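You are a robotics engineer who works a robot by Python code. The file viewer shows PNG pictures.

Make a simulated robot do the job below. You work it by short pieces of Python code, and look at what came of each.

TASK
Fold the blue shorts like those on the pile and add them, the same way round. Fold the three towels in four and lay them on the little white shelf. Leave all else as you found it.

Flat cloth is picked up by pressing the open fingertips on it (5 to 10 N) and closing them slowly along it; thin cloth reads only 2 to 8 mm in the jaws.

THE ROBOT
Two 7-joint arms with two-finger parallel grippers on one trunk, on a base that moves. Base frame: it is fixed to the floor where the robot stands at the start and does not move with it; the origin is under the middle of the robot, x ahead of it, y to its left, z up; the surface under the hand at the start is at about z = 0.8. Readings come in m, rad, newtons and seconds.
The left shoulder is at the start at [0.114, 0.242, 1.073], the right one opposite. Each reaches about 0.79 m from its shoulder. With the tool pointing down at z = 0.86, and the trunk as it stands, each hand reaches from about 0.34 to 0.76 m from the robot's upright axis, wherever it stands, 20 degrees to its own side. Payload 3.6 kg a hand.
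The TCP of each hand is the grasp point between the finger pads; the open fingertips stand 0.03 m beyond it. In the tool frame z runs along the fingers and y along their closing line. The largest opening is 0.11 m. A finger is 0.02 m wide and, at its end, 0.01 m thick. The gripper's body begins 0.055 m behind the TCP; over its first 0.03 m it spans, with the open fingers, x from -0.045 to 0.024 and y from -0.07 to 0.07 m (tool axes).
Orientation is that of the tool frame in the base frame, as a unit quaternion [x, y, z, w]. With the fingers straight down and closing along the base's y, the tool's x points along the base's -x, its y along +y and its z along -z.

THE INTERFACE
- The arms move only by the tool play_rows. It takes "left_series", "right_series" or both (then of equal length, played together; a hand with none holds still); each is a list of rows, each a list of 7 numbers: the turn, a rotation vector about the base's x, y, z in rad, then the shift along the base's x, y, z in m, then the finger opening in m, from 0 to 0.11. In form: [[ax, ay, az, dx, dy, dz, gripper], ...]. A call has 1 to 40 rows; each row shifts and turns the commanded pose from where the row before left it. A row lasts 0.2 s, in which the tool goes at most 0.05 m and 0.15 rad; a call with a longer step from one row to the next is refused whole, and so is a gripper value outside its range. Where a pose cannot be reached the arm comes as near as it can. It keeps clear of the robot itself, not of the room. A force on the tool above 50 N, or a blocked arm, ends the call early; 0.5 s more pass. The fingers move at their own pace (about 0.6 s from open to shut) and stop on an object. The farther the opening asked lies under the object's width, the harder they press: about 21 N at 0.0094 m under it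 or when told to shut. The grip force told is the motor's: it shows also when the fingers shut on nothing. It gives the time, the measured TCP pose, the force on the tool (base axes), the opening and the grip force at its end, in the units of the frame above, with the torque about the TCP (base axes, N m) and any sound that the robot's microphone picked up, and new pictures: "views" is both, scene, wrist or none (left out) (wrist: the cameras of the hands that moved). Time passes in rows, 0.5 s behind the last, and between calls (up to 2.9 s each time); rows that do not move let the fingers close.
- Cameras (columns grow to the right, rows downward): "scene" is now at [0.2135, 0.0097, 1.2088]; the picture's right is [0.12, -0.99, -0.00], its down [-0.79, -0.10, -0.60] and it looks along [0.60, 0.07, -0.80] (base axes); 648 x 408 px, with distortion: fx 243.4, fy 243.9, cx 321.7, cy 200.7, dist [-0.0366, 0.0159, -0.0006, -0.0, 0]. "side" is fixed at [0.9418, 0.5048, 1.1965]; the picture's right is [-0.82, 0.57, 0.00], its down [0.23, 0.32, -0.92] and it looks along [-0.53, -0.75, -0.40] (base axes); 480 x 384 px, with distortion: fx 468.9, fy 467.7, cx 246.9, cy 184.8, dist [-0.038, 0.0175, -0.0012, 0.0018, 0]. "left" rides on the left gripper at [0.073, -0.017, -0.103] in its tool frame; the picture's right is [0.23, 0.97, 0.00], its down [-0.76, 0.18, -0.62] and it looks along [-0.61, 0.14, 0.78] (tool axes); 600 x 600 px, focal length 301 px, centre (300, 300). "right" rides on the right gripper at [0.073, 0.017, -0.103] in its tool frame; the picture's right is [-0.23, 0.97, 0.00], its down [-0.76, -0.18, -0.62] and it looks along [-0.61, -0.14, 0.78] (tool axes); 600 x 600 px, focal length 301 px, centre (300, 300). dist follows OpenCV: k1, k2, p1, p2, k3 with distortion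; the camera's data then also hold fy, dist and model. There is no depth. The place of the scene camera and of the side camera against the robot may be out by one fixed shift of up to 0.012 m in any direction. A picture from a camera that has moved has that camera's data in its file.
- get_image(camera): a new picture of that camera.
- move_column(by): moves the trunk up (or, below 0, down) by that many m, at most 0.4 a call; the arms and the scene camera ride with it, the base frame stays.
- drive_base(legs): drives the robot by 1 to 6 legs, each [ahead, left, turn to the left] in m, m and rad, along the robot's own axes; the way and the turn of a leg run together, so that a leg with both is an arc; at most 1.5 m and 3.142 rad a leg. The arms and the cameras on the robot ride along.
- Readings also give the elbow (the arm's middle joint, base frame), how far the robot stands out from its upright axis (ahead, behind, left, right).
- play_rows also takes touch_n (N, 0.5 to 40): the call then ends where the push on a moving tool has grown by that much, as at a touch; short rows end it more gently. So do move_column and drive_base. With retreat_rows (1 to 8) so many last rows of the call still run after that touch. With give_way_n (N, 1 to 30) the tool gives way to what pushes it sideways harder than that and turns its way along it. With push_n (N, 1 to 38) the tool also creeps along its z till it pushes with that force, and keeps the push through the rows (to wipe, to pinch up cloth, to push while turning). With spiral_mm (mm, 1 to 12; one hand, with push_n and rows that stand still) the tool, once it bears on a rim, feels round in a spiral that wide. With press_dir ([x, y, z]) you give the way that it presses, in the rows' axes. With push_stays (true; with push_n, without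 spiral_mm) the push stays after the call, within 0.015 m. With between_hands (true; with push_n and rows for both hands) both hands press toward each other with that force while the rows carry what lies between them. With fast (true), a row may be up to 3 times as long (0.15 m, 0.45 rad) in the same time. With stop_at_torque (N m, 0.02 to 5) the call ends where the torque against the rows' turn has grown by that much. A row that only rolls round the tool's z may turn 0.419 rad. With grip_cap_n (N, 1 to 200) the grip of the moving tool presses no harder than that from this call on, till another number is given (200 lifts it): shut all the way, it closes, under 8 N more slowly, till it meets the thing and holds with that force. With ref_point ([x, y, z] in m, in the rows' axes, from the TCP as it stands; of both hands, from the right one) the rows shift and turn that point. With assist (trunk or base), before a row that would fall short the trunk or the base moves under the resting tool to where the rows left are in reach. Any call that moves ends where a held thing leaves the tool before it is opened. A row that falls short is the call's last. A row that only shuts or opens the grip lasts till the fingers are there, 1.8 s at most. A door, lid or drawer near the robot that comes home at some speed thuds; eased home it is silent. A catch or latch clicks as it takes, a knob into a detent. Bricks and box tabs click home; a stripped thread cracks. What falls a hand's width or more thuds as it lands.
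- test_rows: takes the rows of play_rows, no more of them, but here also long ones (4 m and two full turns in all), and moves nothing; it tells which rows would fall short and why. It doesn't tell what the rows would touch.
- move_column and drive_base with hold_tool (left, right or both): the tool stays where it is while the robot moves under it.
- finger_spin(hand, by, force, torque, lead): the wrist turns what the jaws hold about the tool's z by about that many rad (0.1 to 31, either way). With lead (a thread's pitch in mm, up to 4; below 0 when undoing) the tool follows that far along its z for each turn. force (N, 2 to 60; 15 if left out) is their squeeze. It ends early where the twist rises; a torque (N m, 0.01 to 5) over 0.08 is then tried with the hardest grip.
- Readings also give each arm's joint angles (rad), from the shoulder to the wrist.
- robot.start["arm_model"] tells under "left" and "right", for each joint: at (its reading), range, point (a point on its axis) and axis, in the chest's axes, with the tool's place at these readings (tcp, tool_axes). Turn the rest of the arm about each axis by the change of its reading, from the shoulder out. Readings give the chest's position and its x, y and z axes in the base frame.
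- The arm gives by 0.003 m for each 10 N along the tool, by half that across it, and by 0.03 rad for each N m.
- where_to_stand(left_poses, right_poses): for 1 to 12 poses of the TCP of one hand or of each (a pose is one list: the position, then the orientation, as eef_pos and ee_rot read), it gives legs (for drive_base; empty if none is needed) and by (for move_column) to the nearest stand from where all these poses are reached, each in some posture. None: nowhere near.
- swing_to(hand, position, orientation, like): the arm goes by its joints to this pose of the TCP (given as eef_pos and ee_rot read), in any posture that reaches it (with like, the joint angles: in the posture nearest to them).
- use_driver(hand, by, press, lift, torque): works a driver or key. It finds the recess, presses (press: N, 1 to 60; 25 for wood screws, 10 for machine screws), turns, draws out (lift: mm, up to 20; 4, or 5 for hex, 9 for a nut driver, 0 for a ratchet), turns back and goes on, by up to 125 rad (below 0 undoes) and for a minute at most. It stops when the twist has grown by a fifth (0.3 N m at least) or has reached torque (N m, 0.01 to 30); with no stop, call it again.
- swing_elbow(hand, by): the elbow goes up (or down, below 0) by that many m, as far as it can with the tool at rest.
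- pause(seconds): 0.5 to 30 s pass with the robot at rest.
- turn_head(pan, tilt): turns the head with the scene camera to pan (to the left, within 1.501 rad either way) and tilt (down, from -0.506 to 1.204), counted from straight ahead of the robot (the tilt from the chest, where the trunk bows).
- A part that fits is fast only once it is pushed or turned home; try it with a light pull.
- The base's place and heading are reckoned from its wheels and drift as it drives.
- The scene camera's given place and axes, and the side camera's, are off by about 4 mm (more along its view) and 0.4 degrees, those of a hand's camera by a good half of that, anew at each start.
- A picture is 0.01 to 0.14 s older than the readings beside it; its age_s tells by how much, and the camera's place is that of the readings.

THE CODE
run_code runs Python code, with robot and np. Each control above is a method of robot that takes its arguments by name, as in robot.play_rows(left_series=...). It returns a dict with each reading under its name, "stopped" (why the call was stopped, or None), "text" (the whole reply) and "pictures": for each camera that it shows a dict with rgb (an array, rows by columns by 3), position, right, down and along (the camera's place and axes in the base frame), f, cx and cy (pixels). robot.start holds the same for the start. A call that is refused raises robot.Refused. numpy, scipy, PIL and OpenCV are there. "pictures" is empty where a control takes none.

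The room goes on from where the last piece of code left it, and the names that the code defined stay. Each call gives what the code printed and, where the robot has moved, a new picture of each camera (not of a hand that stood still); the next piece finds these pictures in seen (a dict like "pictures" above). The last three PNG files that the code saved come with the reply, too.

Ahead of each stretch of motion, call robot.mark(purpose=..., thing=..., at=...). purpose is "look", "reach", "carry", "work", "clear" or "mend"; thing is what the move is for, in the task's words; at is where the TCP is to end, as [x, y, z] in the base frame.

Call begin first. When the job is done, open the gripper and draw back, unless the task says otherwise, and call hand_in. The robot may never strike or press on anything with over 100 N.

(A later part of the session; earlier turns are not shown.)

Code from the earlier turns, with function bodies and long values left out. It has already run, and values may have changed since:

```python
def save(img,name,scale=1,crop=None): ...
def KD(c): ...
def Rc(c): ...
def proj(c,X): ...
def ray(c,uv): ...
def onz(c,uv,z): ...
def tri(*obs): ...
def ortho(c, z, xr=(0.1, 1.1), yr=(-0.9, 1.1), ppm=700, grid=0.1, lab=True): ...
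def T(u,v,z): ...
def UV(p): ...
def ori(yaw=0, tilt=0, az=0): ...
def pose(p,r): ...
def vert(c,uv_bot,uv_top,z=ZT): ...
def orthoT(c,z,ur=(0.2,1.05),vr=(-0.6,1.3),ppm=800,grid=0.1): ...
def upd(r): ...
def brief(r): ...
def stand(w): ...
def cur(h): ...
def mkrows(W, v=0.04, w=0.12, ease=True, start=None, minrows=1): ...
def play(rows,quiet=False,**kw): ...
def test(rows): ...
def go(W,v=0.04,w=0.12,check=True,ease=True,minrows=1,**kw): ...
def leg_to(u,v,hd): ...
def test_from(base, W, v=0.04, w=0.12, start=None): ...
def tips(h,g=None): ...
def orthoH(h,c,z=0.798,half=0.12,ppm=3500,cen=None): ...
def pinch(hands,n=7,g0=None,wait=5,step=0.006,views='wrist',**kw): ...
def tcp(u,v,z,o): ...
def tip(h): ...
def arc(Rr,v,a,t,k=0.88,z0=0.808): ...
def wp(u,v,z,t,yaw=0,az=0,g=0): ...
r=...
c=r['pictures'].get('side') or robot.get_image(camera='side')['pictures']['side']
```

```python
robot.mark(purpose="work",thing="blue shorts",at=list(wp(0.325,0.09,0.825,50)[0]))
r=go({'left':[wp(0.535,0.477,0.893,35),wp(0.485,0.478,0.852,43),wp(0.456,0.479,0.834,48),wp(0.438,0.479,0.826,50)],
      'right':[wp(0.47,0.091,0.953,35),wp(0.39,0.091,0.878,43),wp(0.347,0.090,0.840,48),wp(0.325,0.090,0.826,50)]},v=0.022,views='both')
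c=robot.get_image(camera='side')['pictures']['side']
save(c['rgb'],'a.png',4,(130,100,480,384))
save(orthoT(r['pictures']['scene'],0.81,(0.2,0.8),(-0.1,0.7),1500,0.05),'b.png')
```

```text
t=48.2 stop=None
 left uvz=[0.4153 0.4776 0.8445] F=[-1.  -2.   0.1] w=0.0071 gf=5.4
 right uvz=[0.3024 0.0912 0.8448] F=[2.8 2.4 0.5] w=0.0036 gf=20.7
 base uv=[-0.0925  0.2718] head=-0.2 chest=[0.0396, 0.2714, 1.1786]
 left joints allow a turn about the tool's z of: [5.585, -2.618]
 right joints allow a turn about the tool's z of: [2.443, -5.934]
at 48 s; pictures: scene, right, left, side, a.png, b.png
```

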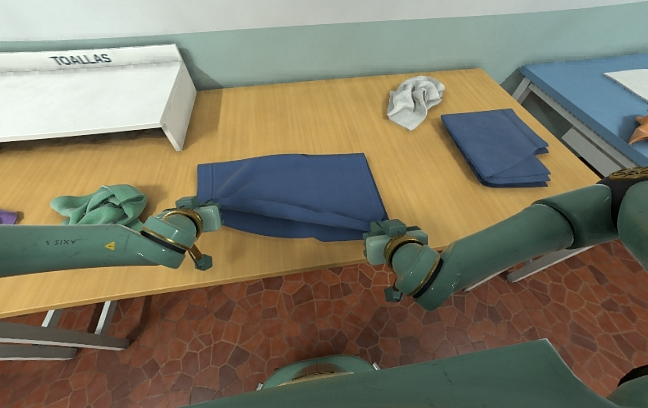

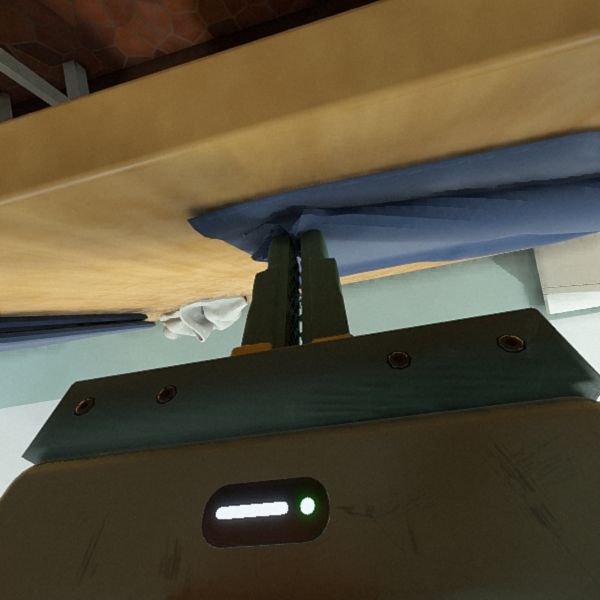

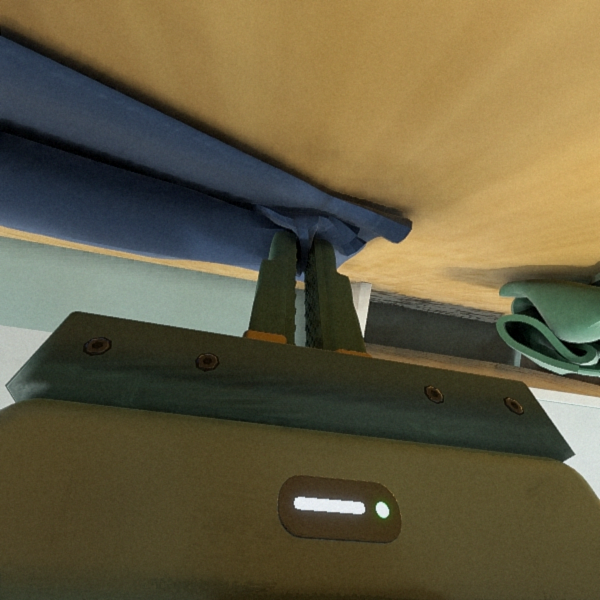

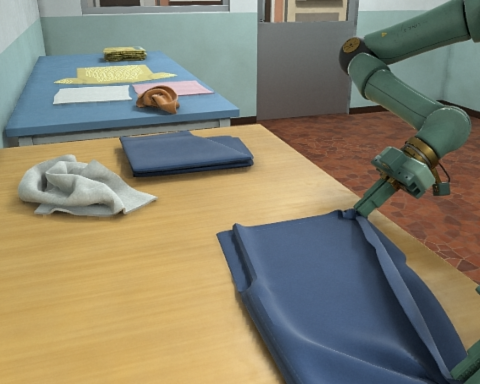

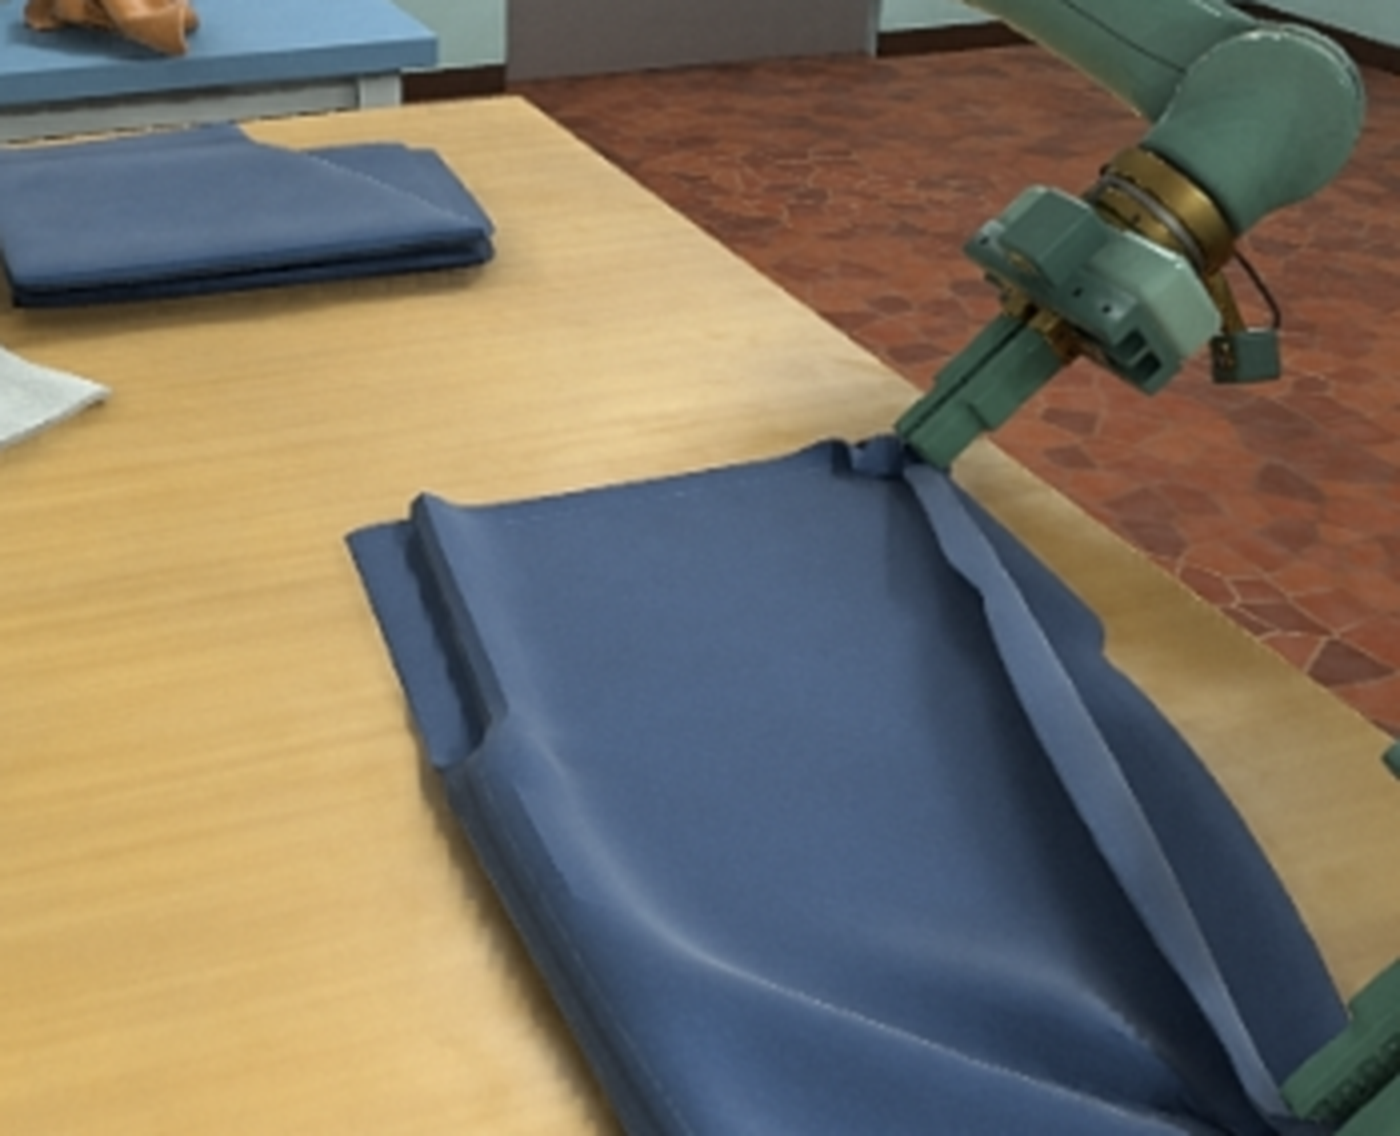

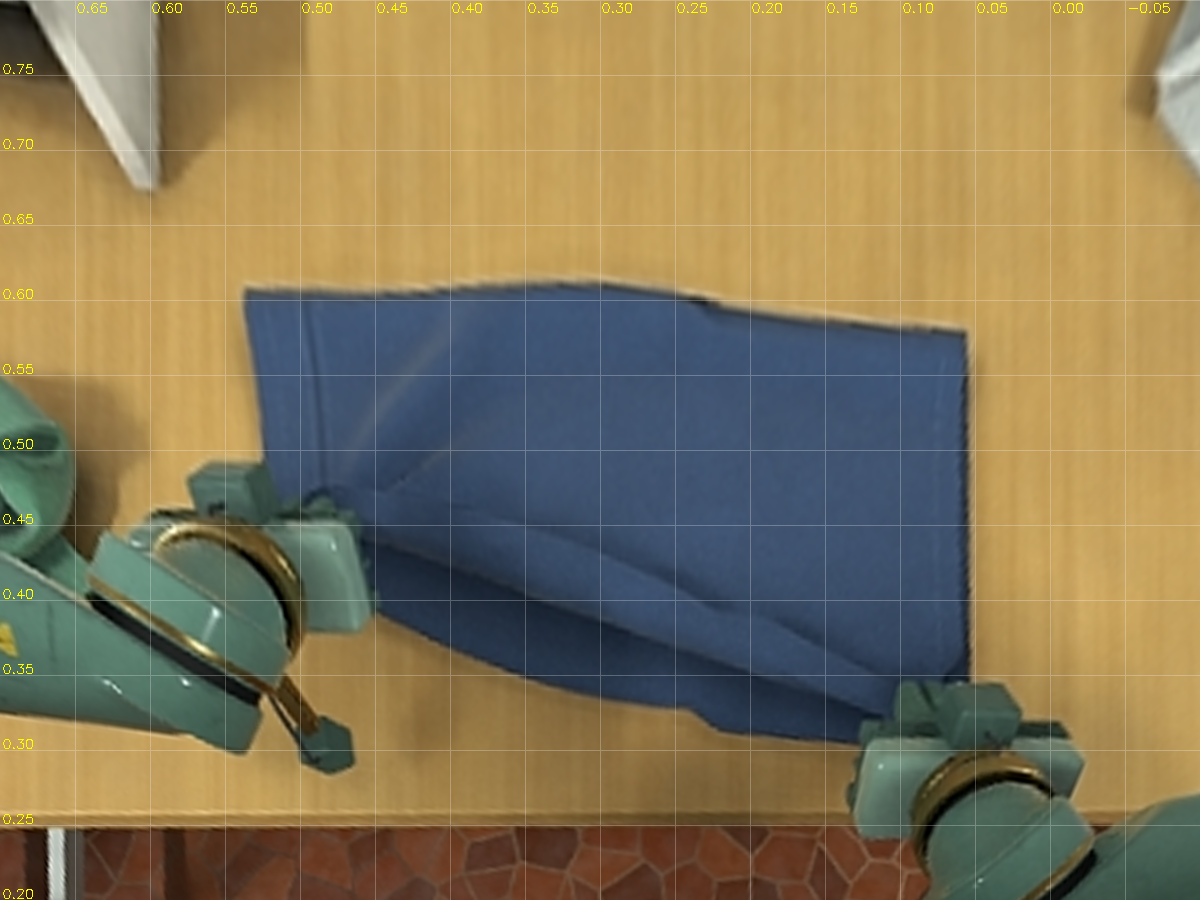

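```python
robot.mark(purpose="clear",thing="blue shorts",at=list(wp(0.29,0.09,0.87,45)[0]))
r=go({'left':[wp(0.433,0.472,0.822,50)],'right':[wp(0.322,0.098,0.822,50)]},v=0.005,quiet=True)
r=go({'left':[wp(0.433,0.476,0.821,50,g=0.045)],'right':[wp(0.322,0.094,0.821,50,g=0.045)]},v=0.002,minrows=4,quiet=True)
r=go({'left':[wp(0.405,0.476,0.832,50,g=0.045),wp(0.385,0.48,0.88,42,g=0.05)],'right':[wp(0.294,0.094,0.832,50,g=0.045),wp(0.29,0.09,0.88,42,g=0.05)]},v=0.02,views='both')
c=robot.get_image(camera='side')['pictures']['side']
save(c['rgb'],'a.png',4,(130,100,480,384))
save(orthoT(r['pictures']['scene'],0.81,(0.2,0.8),(-0.1,0.7),1500,0.05),'b.png')
```

```text
NOT MOVED: right hand would fall short: row 4, 5, 6 (row 4: joint 4 at its end (1 is at the shoulder); short by 0.009 m and 0.017 rad; the last pose is in reach with the trunk moved by 0.05 m; with assist the robot looks for a place from which the rows are in reach)
Traceback (most recent call last):
  File "code22", line 5, in <module>
    r=go({'left':[wp(0.405,0.476,0.832,50,g=0.045),wp(0.385,0.48,0.88,42,g=0.05)],'right':[wp(0.294,0.094,0.832,50,g=0.045),wp(0.29,0.09,0.88,42,g=0.05)]},v=0.02,views='both')
  File "code9", line 62, in go
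    if 'every row is in reach' not in t: print('NOT MOVED:',t); raise RuntimeError('reach')
                                                                ^^^^^^^^^^^^^^^^^^^^^^^^^^^
RuntimeError: reach
at 50 s; pictures: scene, right, left, side
```

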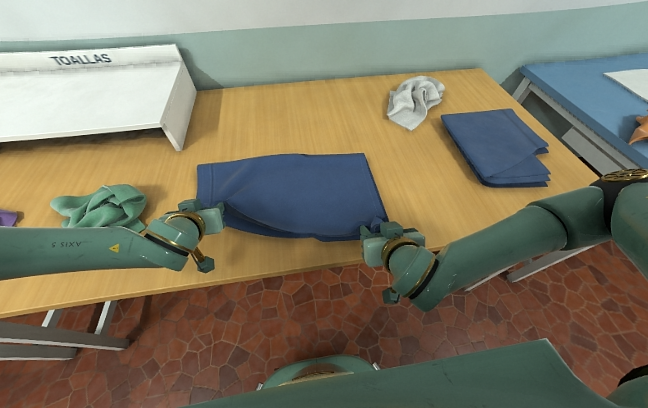

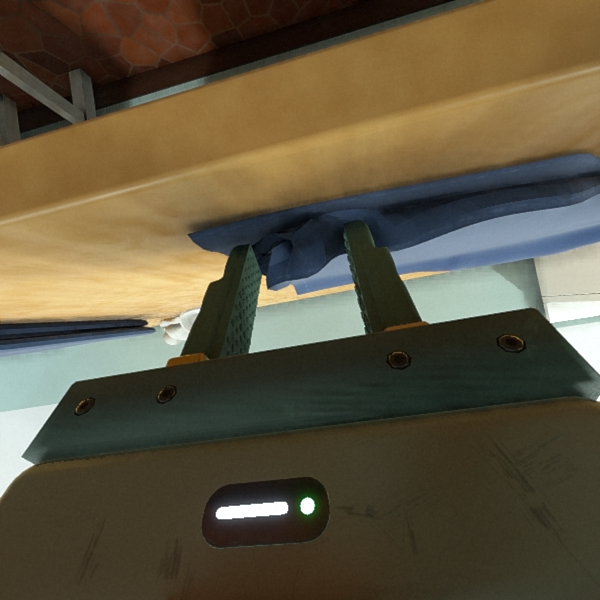

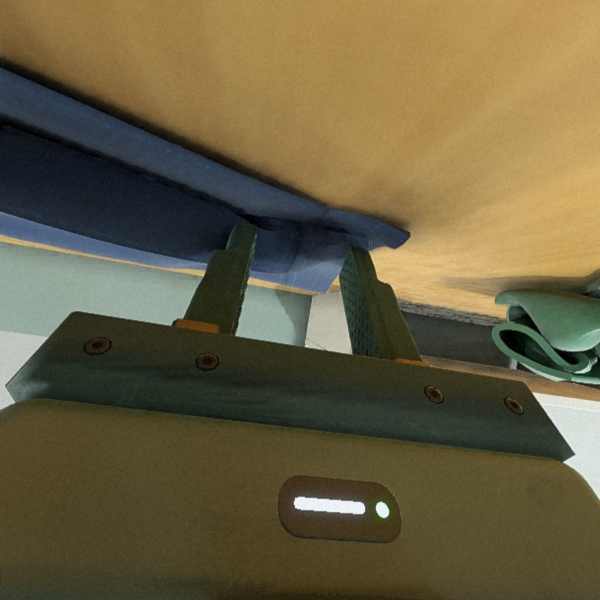

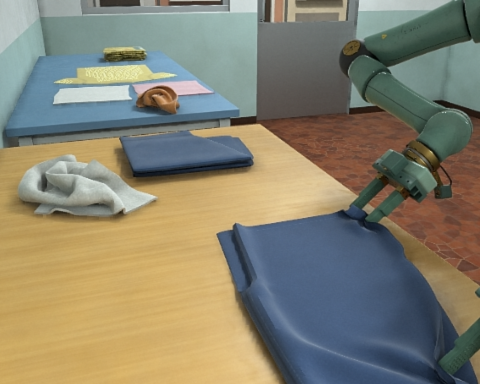

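```python
r=go({'left':[wp(0.412,0.476,0.832,45,g=0.045),wp(0.405,0.48,0.88,32,g=0.05),wp(0.43,0.49,0.96,15,g=0.055)],'right':[wp(0.303,0.094,0.832,44,g=0.045),wp(0.31,0.085,0.88,28,g=0.05),wp(0.40,0.05,0.98,5,g=0.055)]},v=0.03,views='both')
c=robot.get_image(camera='side')['pictures']['side']
save(c['rgb'],'a.png',4,(130,100,480,384))
S=r['pictures']['scene']
save(orthoT(S,0.81,(0.2,0.8),(-0.1,0.7),1500,0.05),'b.png')
for uv in [(462,289),(510,281),(128,346),(75,356)]: print(UV(onz(S,uv,0.0)))
```

```text
t=52.9 stop=None
 left uvz=[0.4231 0.4902 0.9877] F=[ 0.2  0.4 -0.3] w=0.0542 gf=0.0
 right uvz=[0.3978 0.0498 1.0081] F=[0.3 0.2 0. ] w=0.0545 gf=0.0
 base uv=[-0.0926  0.2718] head=-0.2 chest=[0.0401, 0.2713, 1.177]
 left joints allow a turn about the tool's z of: [4.712, -1.571]
 right joints allow a turn about the tool's z of: [1.745, -5.236]
[ 0.3135 -0.5334  0.    ]
[ 0.3104 -0.8144  0.    ]
[0.3067 1.1456 0.    ]
[0.3029 1.3733 0.    ]
at 53 s; pictures: scene, right, left, side, a.png, b.png
```

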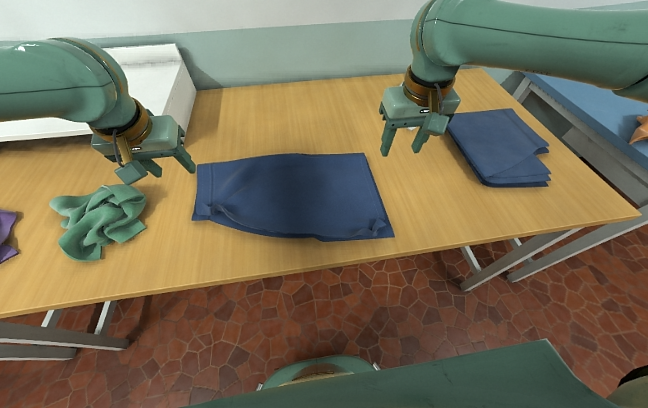

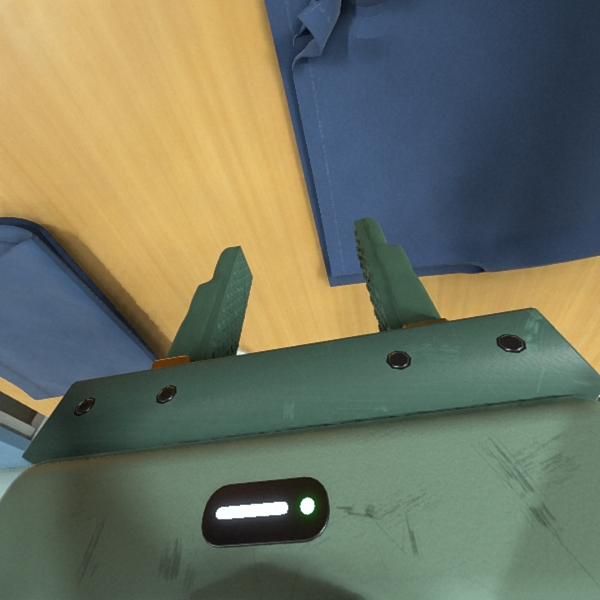

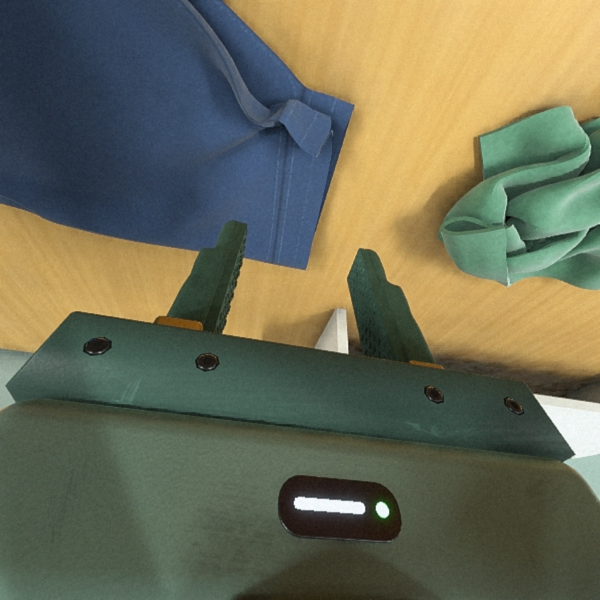

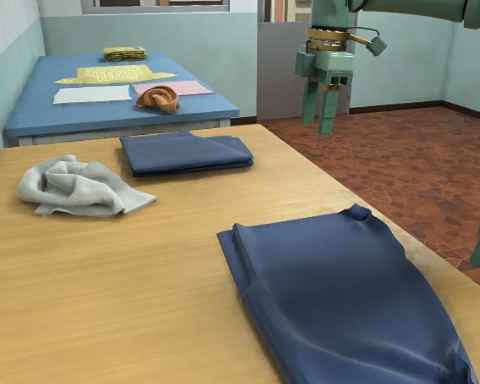

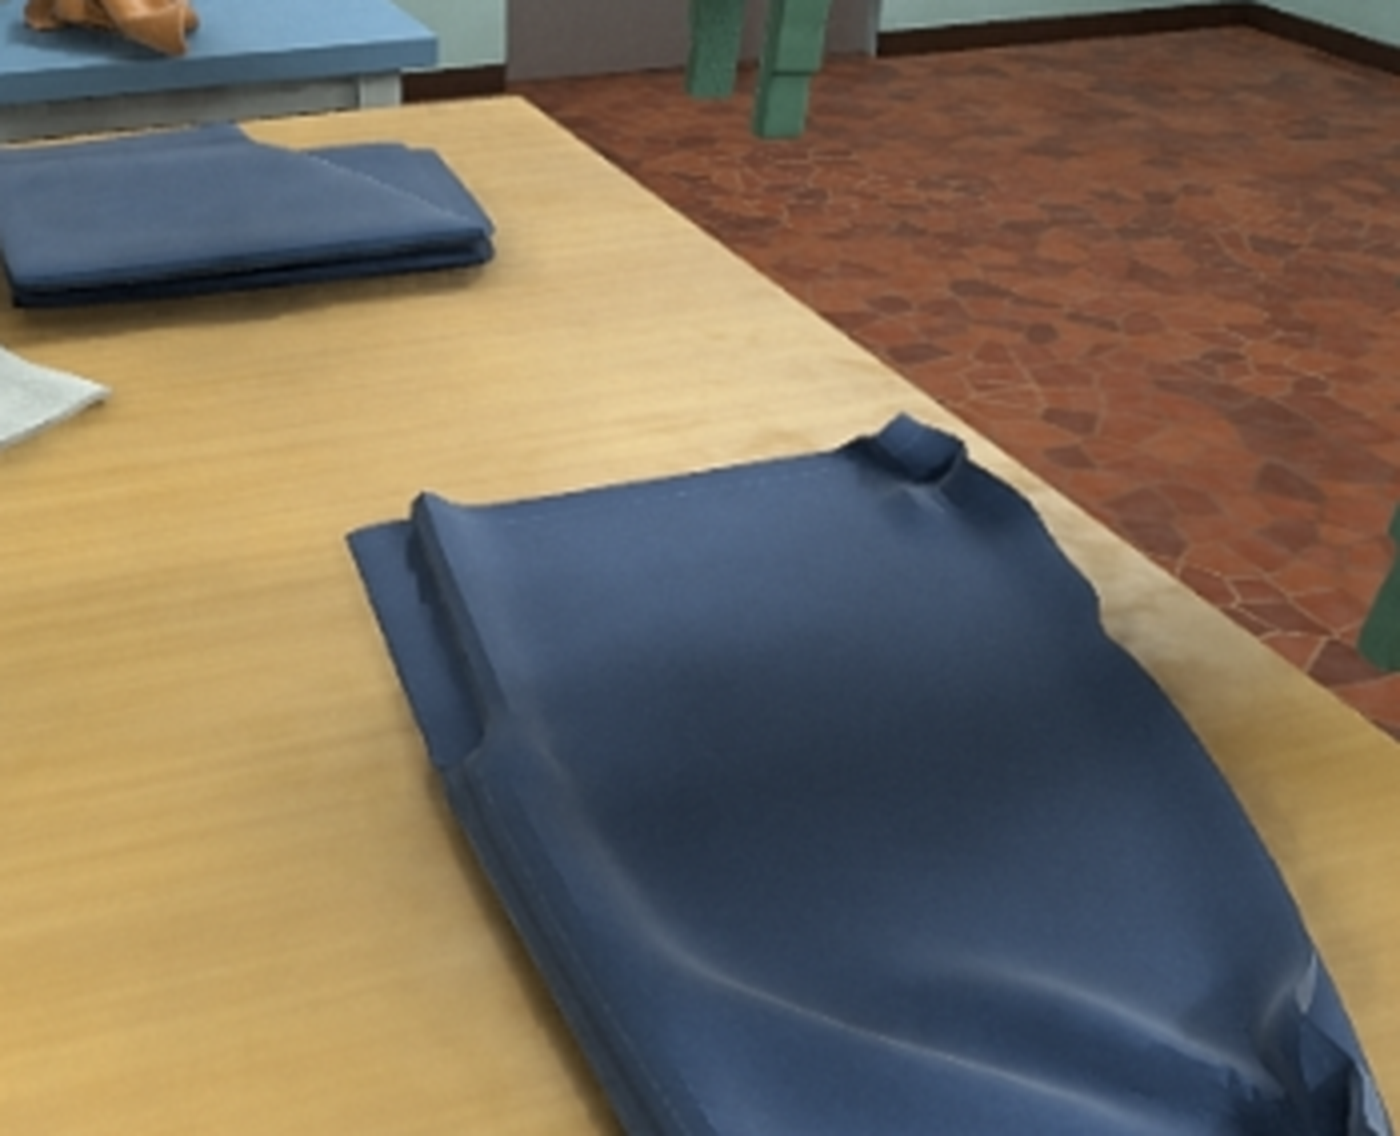

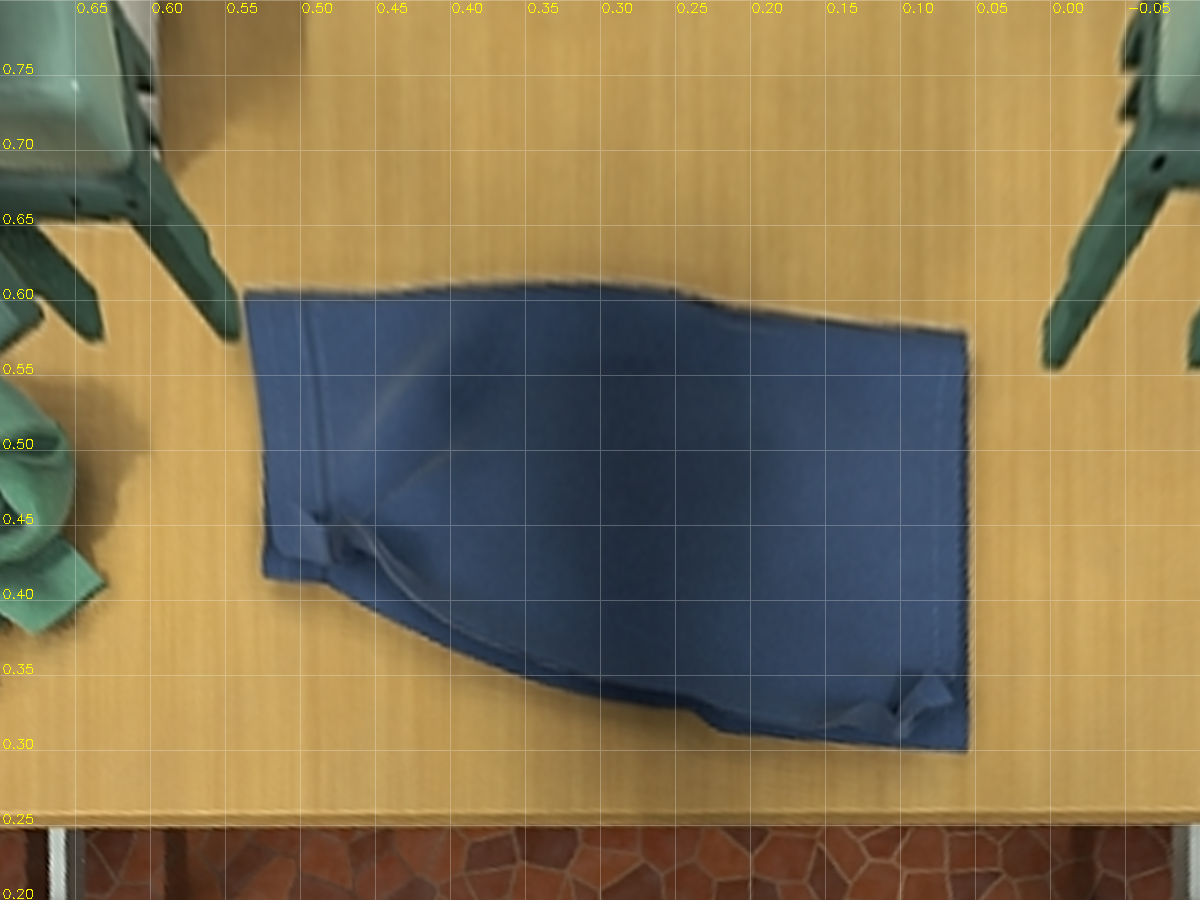

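```python
save(orthoT(seen['left'],0.815,(0.33,0.65),(0.3,0.6),3000,0.02),'a.png')
save(orthoT(seen['right'],0.812,(0.28,0.65),(0.0,0.3),3000,0.02),'b.png')
save(seen['left']['rgb'],'c.png',5,(170,0,380,200))
```

```text
at 53 s; pictures: a.png, b.png, c.png
```

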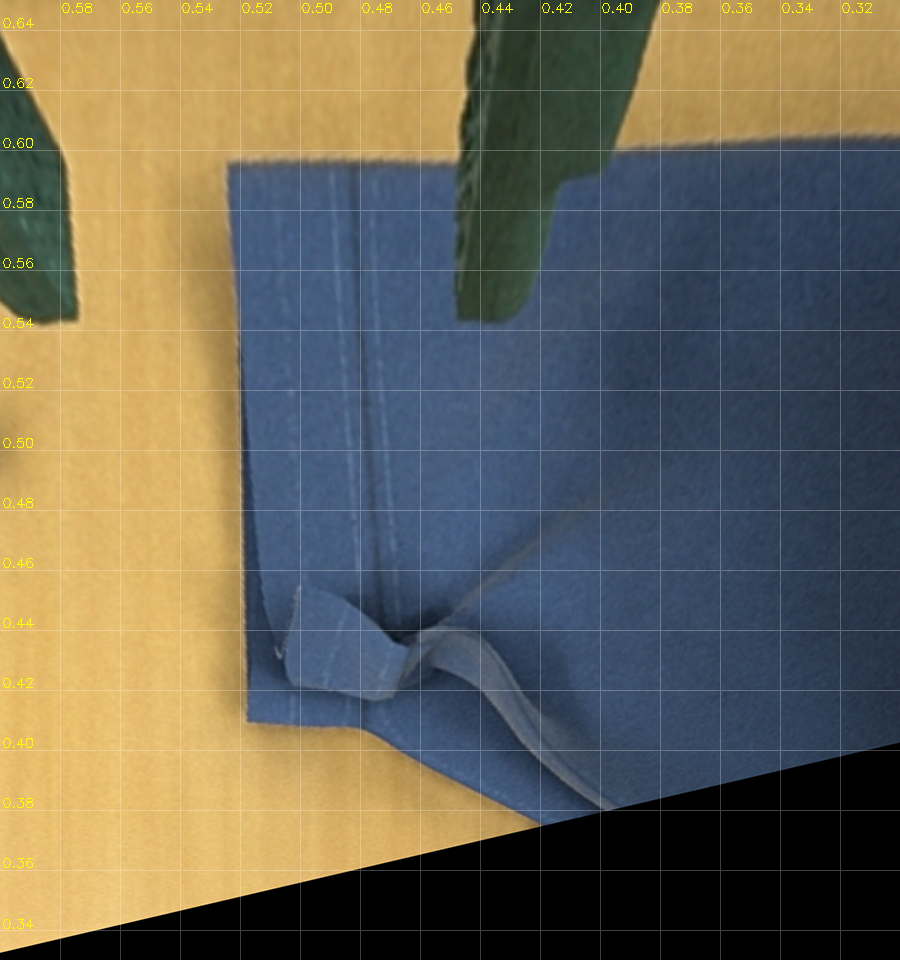

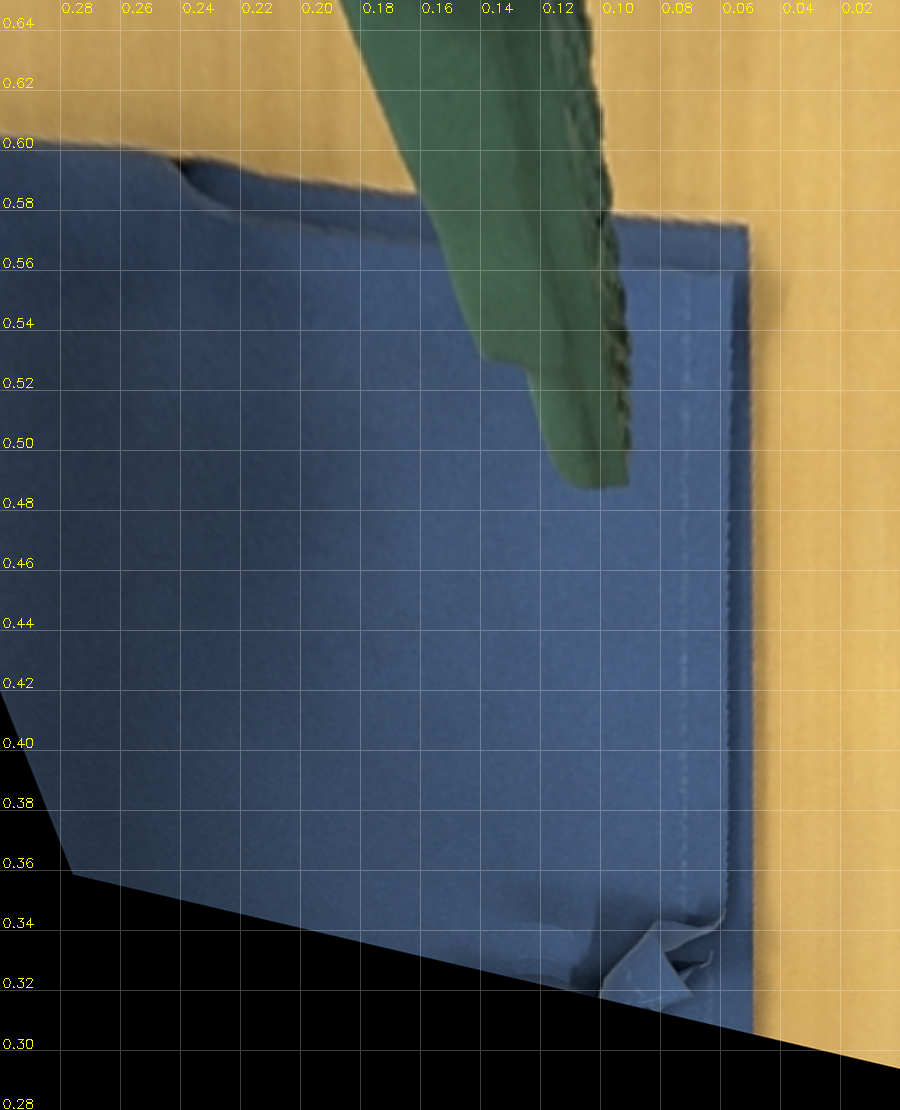

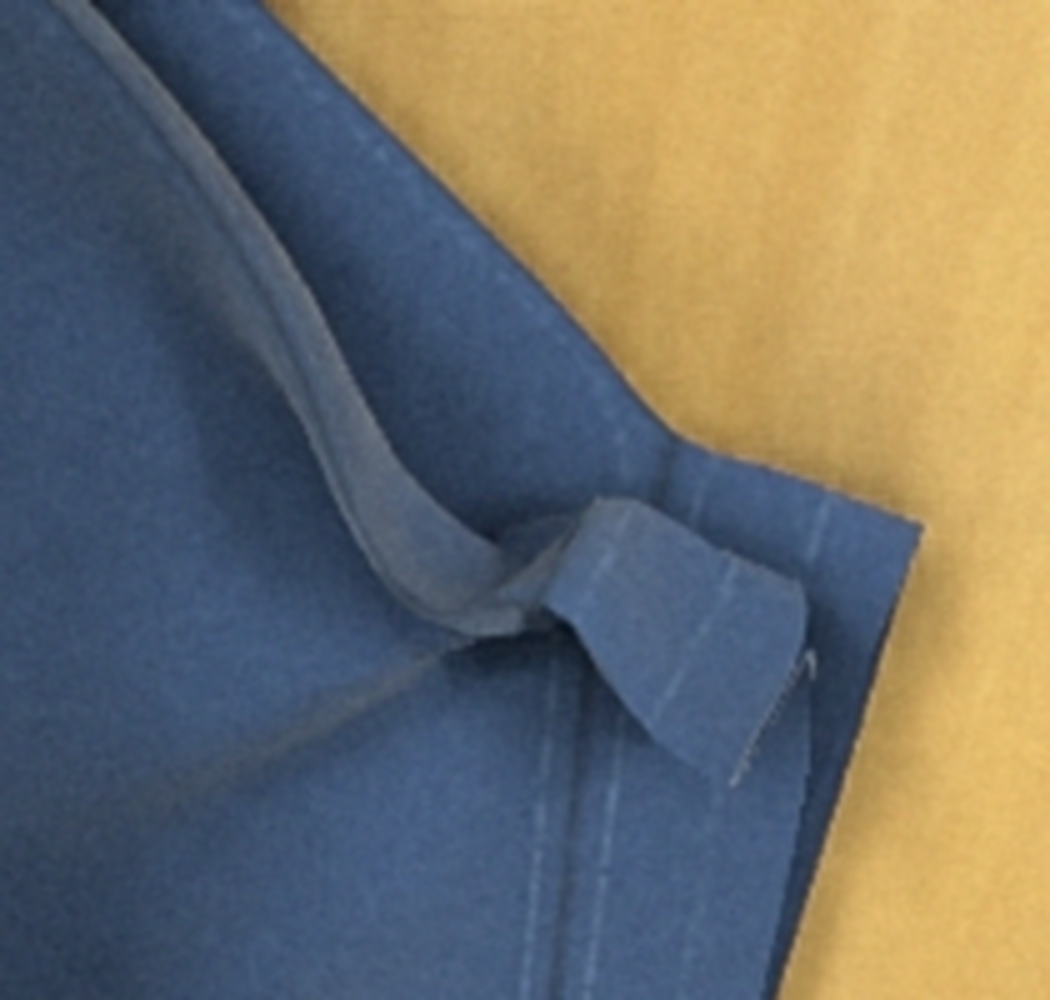

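```python
robot.mark(purpose="work",thing="blue shorts",at=list(wp(0.385,0.488,0.8145,12)[0]))
W={'left':[wp(0.475,0.483,0.86,-10,g=0.015),wp(0.478,0.482,0.820,-14,g=0.015)],'right':[wp(0.378,0.088,0.86,-10,g=0.015),wp(0.375,0.09,0.822,-14,g=0.015)]}
r=go(W,v=0.03,quiet=True)
W={'left':[wp(0.465,0.482,0.8155,-12,g=0.015),wp(0.43,0.484,0.815,-4,g=0.015),wp(0.385,0.488,0.813,10,g=0.015),wp(0.372,0.49,0.835,12,g=0.02),wp(0.39,0.49,0.93,10,g=0.045)],
   'right':[wp(0.362,0.089,0.8175,-12,g=0.015),wp(0.327,0.085,0.817,-4,g=0.015),wp(0.282,0.08,0.815,10,g=0.015),wp(0.272,0.08,0.837,12,g=0.02),wp(0.31,0.08,0.93,5,g=0.045)]}
r=go(W,v=0.016,views='both')
c=robot.get_image(camera='side')['pictures']['side']
save(c['rgb'],'a.png',4,(130,100,480,384))
save(orthoT(r['pictures']['scene'],0.81,(0.2,0.8),(-0.1,0.7),1500,0.05),'b.png')
```

```text
t=58.4 stop=None
 left uvz=[0.3858 0.4904 0.9585] F=[0.4 0.  0.2] w=0.0435 gf=0.0
 right uvz=[0.3076 0.0796 0.9579] F=[ 0.3  0.  -0.1] w=0.0438 gf=0.0
 base uv=[-0.0925  0.2718] head=-0.2 chest=[0.0402, 0.2712, 1.1765]
 left joints allow a turn about the tool's z of: [4.712, -1.396]
 right joints allow a turn about the tool's z of: [1.222, -5.411]
at 58 s; pictures: scene, right, left, side, a.png, b.png
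```

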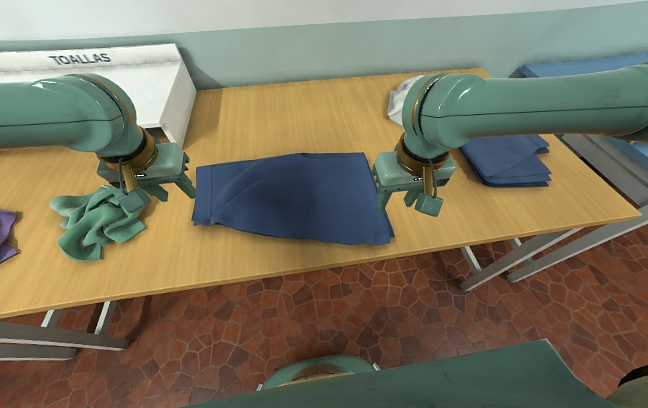

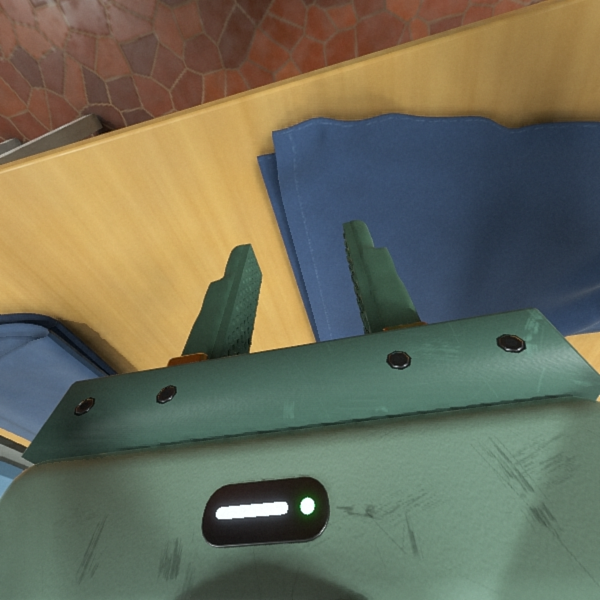

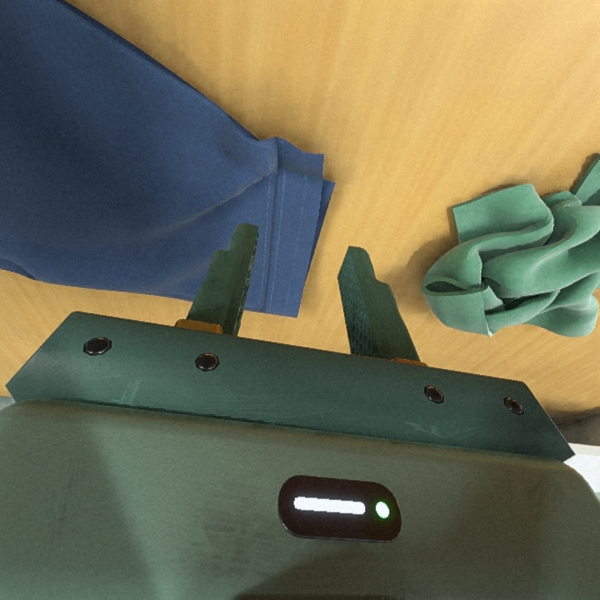

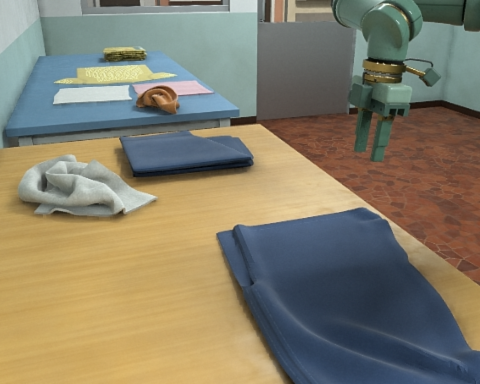

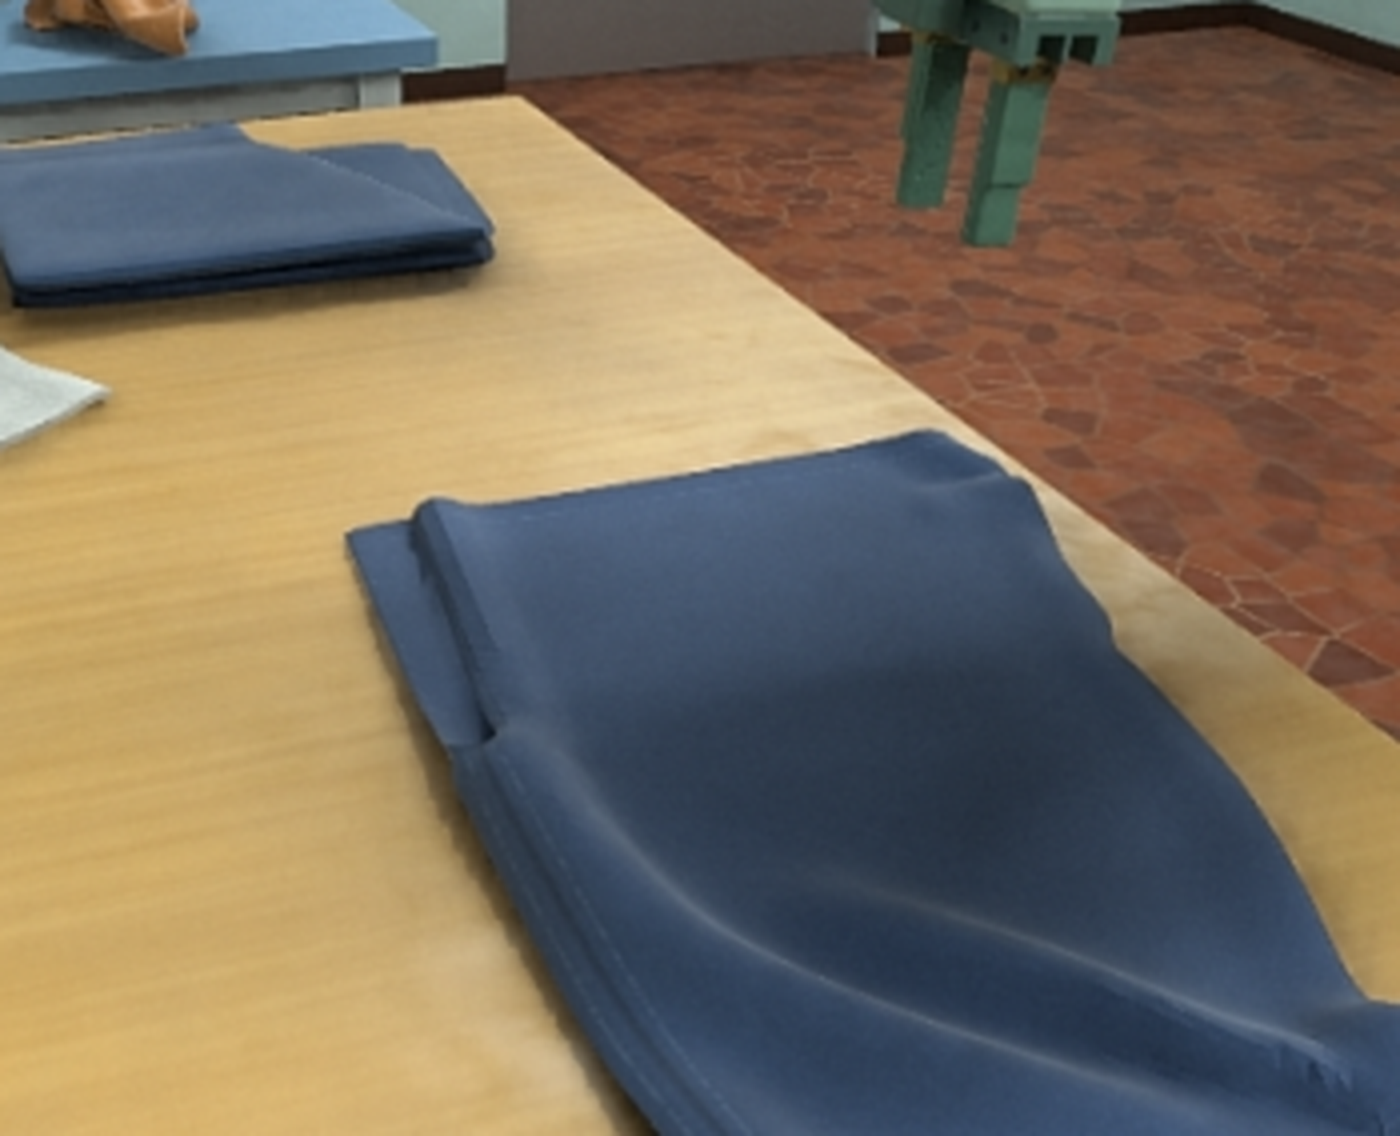

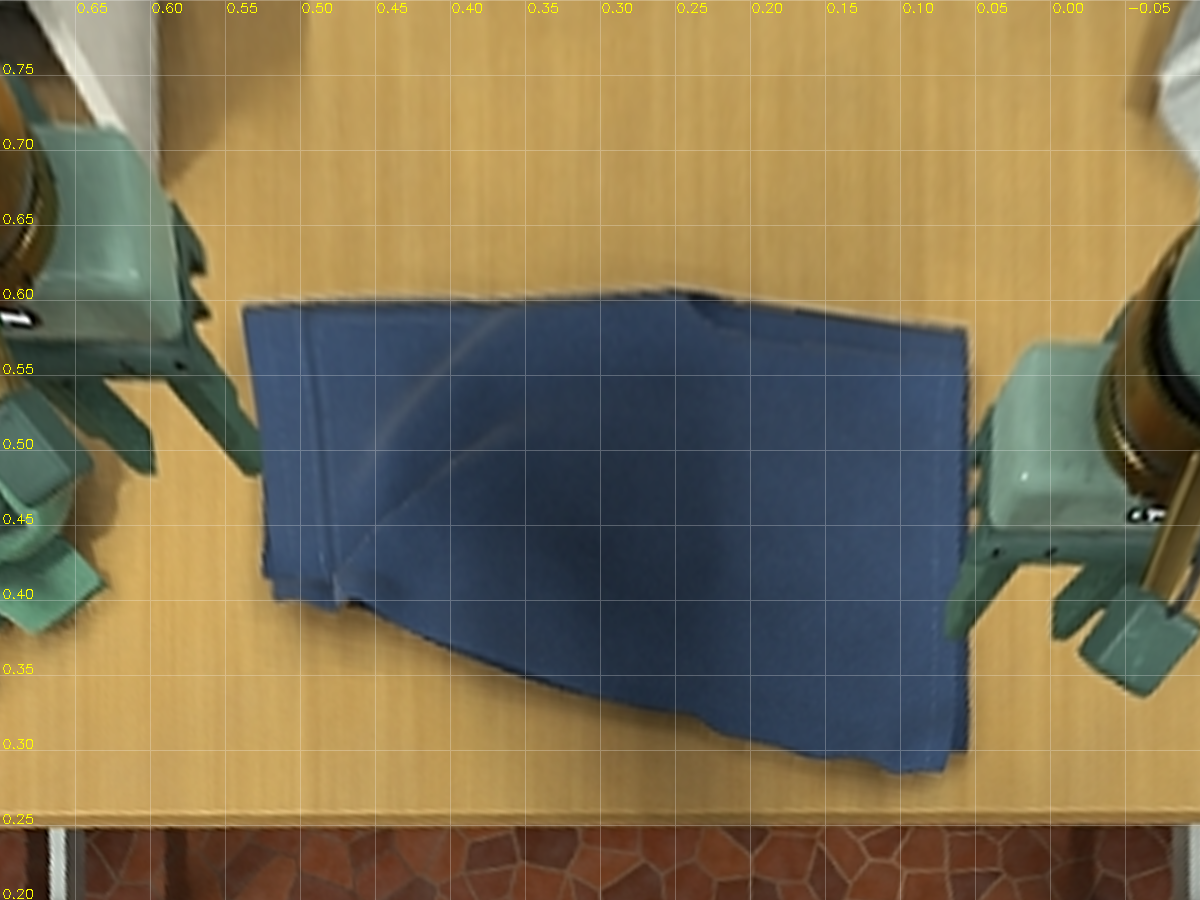

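```python
def two(v,z,g=0,uL=0.437,uR=0.565,tL=20,tR=-3): return {'left':wp(uL,v,z,tL,g=g),'right':wp(uR,v,z,tR,g=g)}
def seq(L): return {h:[d[h] for d in L] for h in ('left','right')}
for b in [(0.03,0.36,20),(0.03,0.38,25),(0.05,0.38,25),(0.0,0.38,25)]:
    print(b,test_from(b,seq([two(0.48,0.88,0.05),two(0.48,0.81,0.05),two(0.38,0.92),two(0.27,1.03),two(0.22,0.99)]))[:300])
for b in [(0.03,0.10,20),(0.03,0.08,25),(0.05,0.08,25),(0.0,0.10,25)]:
    print(b,test_from(b,seq([two(0.27,1.03),two(0.16,0.93),two(0.06,0.83),two(-0.07,0.83),two(0.23,0.9,0.05,0.37,0.565,10,0),two(0.23,0.82,0.05,0.37,0.565,10,0),two(0.1,1.12,0.05,0.37,0.565,10,0)]))[:300])
```

```text
(0.03, 0.36, 20) left hand would fall short: row 17, 18, 19 (row 17: joint 2 at its end (1 is at the shoulder); short by 0.012 m and 0.0 rad; no clear posture reaches the last pose from here; it does with the base 0.0 m ahead and -0.1 to the left; it does with the tool turned by [-0.506, -0.087, -0.122] rad about th
(0.03, 0.38, 25) left hand would fall short: row 18, 19, 20, 21 (row 18: joint 2 at its end (1 is at the shoulder); short by 0.038 m and 0.0 rad; no clear posture reaches the last pose from here; it does with the base 0.0 m ahead and -0.1 to the left and the trunk moved by -0.15; with assist the robot looks for a pl
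(0.05, 0.38, 25) left hand would fall short: row 18, 19, 20, 21 (row 18: joint 2 at its end (1 is at the shoulder); short by 0.033 m and 0.0 rad; no clear posture reaches the last pose from here; it does with the base 0.0 m ahead and -0.1 to the left and the trunk moved by 0.15; with assist the robot looks for a pla
(0.0, 0.38, 25) left hand would fall short: row 17, 18, 19, 20, 21 (row 17: joint 2 at its end (1 is at the shoulder); short by 0.01 m and 0.0 rad; no clear posture reaches the last pose from here; it does with the base 0.0 m ahead and -0.2 to the left; with assist the robot looks for a place from which the rows ar
(0.03, 0.1, 20) left hand would fall short: row 18, 19 (row 18: joint 2 at its end (1 is at the shoulder); short by 0.035 m and 0.0 rad; another posture of the arm reaches the last pose; with assist the robot looks for a place from which the rows are in reach)
(0.03, 0.08, 25) left hand would fall short: row 17, 18, 19 (row 17: joint 2 at its end (1 is at the shoulder); short by 0.008 m and 0.0 rad; another posture of the arm reaches the last pose; with assist the robot looks for a place from which the rows are in reach)
(0.05, 0.08, 25) left hand would fall short: row 17, 18, 19 (row 17: joint 2 at its end (1 is at the shoulder); short by 0.004 m and 0.0 rad; another posture of the arm reaches the last pose; with assist the robot looks for a place from which the rows are in reach)
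(0.0, 0.1, 25) left hand would fall short: row 17, 18, 19 (row 17: joint 2 at its end (1 is at the shoulder); short by 0.034 m and 0.0 rad; the last pose is in reach with the trunk moved by -0.05 m; with assist the robot looks for a place from which the rows are in reach)
at 58 s; pictures: scene, side
```

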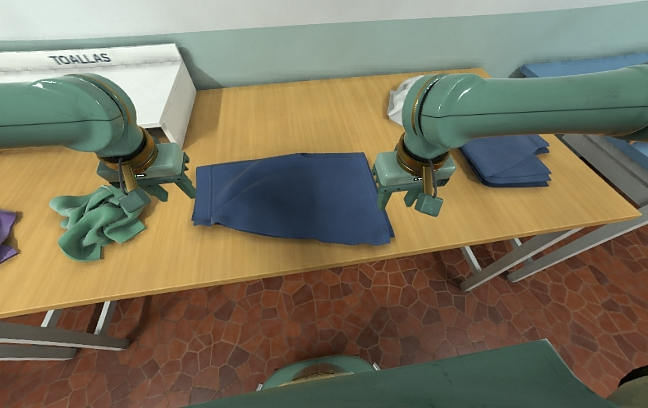

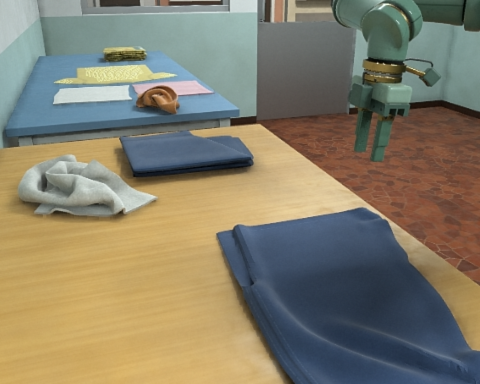

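```python
import itertools,time
t0=time.time()
A=seq([two(0.48,0.88,0.05),two(0.48,0.81,0.05),two(0.38,0.92),two(0.27,1.03)])
B=seq([two(0.27,1.03),two(0.16,0.93),two(0.06,0.83),two(-0.07,0.83)])
def ok(b,W): return 'every row is in reach' in test_from(b,W,0.06,0.2)
for hd in (10,20,35,50):
  for u0 in (0.0,0.06,0.12):
    print(hd,u0,'A',[v for v in (0.16,0.2,0.24,0.28,0.32,0.36) if ok((u0,v,hd),A)],'B',[v for v in (-0.12,-0.08,-0.04,0,0.04,0.08,0.12) if ok((u0,v,hd),B)])
print(time.time()-t0)
```

```text
10 0.0 A [0.36] B []
10 0.06 A [0.28, 0.32, 0.36] B [0.08]
10 0.12 A [] B []
20 0.0 A [0.28, 0.32] B []
20 0.06 A [0.24, 0.28, 0.32, 0.36] B [0]
20 0.12 A [] B []
35 0.0 A [0.2, 0.24] B []
35 0.06 A [0.16, 0.2, 0.24, 0.28] B [-0.08]
35 0.12 A [0.16] B [-0.12]
50 0.0 A [] B []
50 0.06 A [0.16] B []
50 0.12 A [0.16] B [-0.12]
45.76576375961304
at 58 s; pictures: scene, side
```

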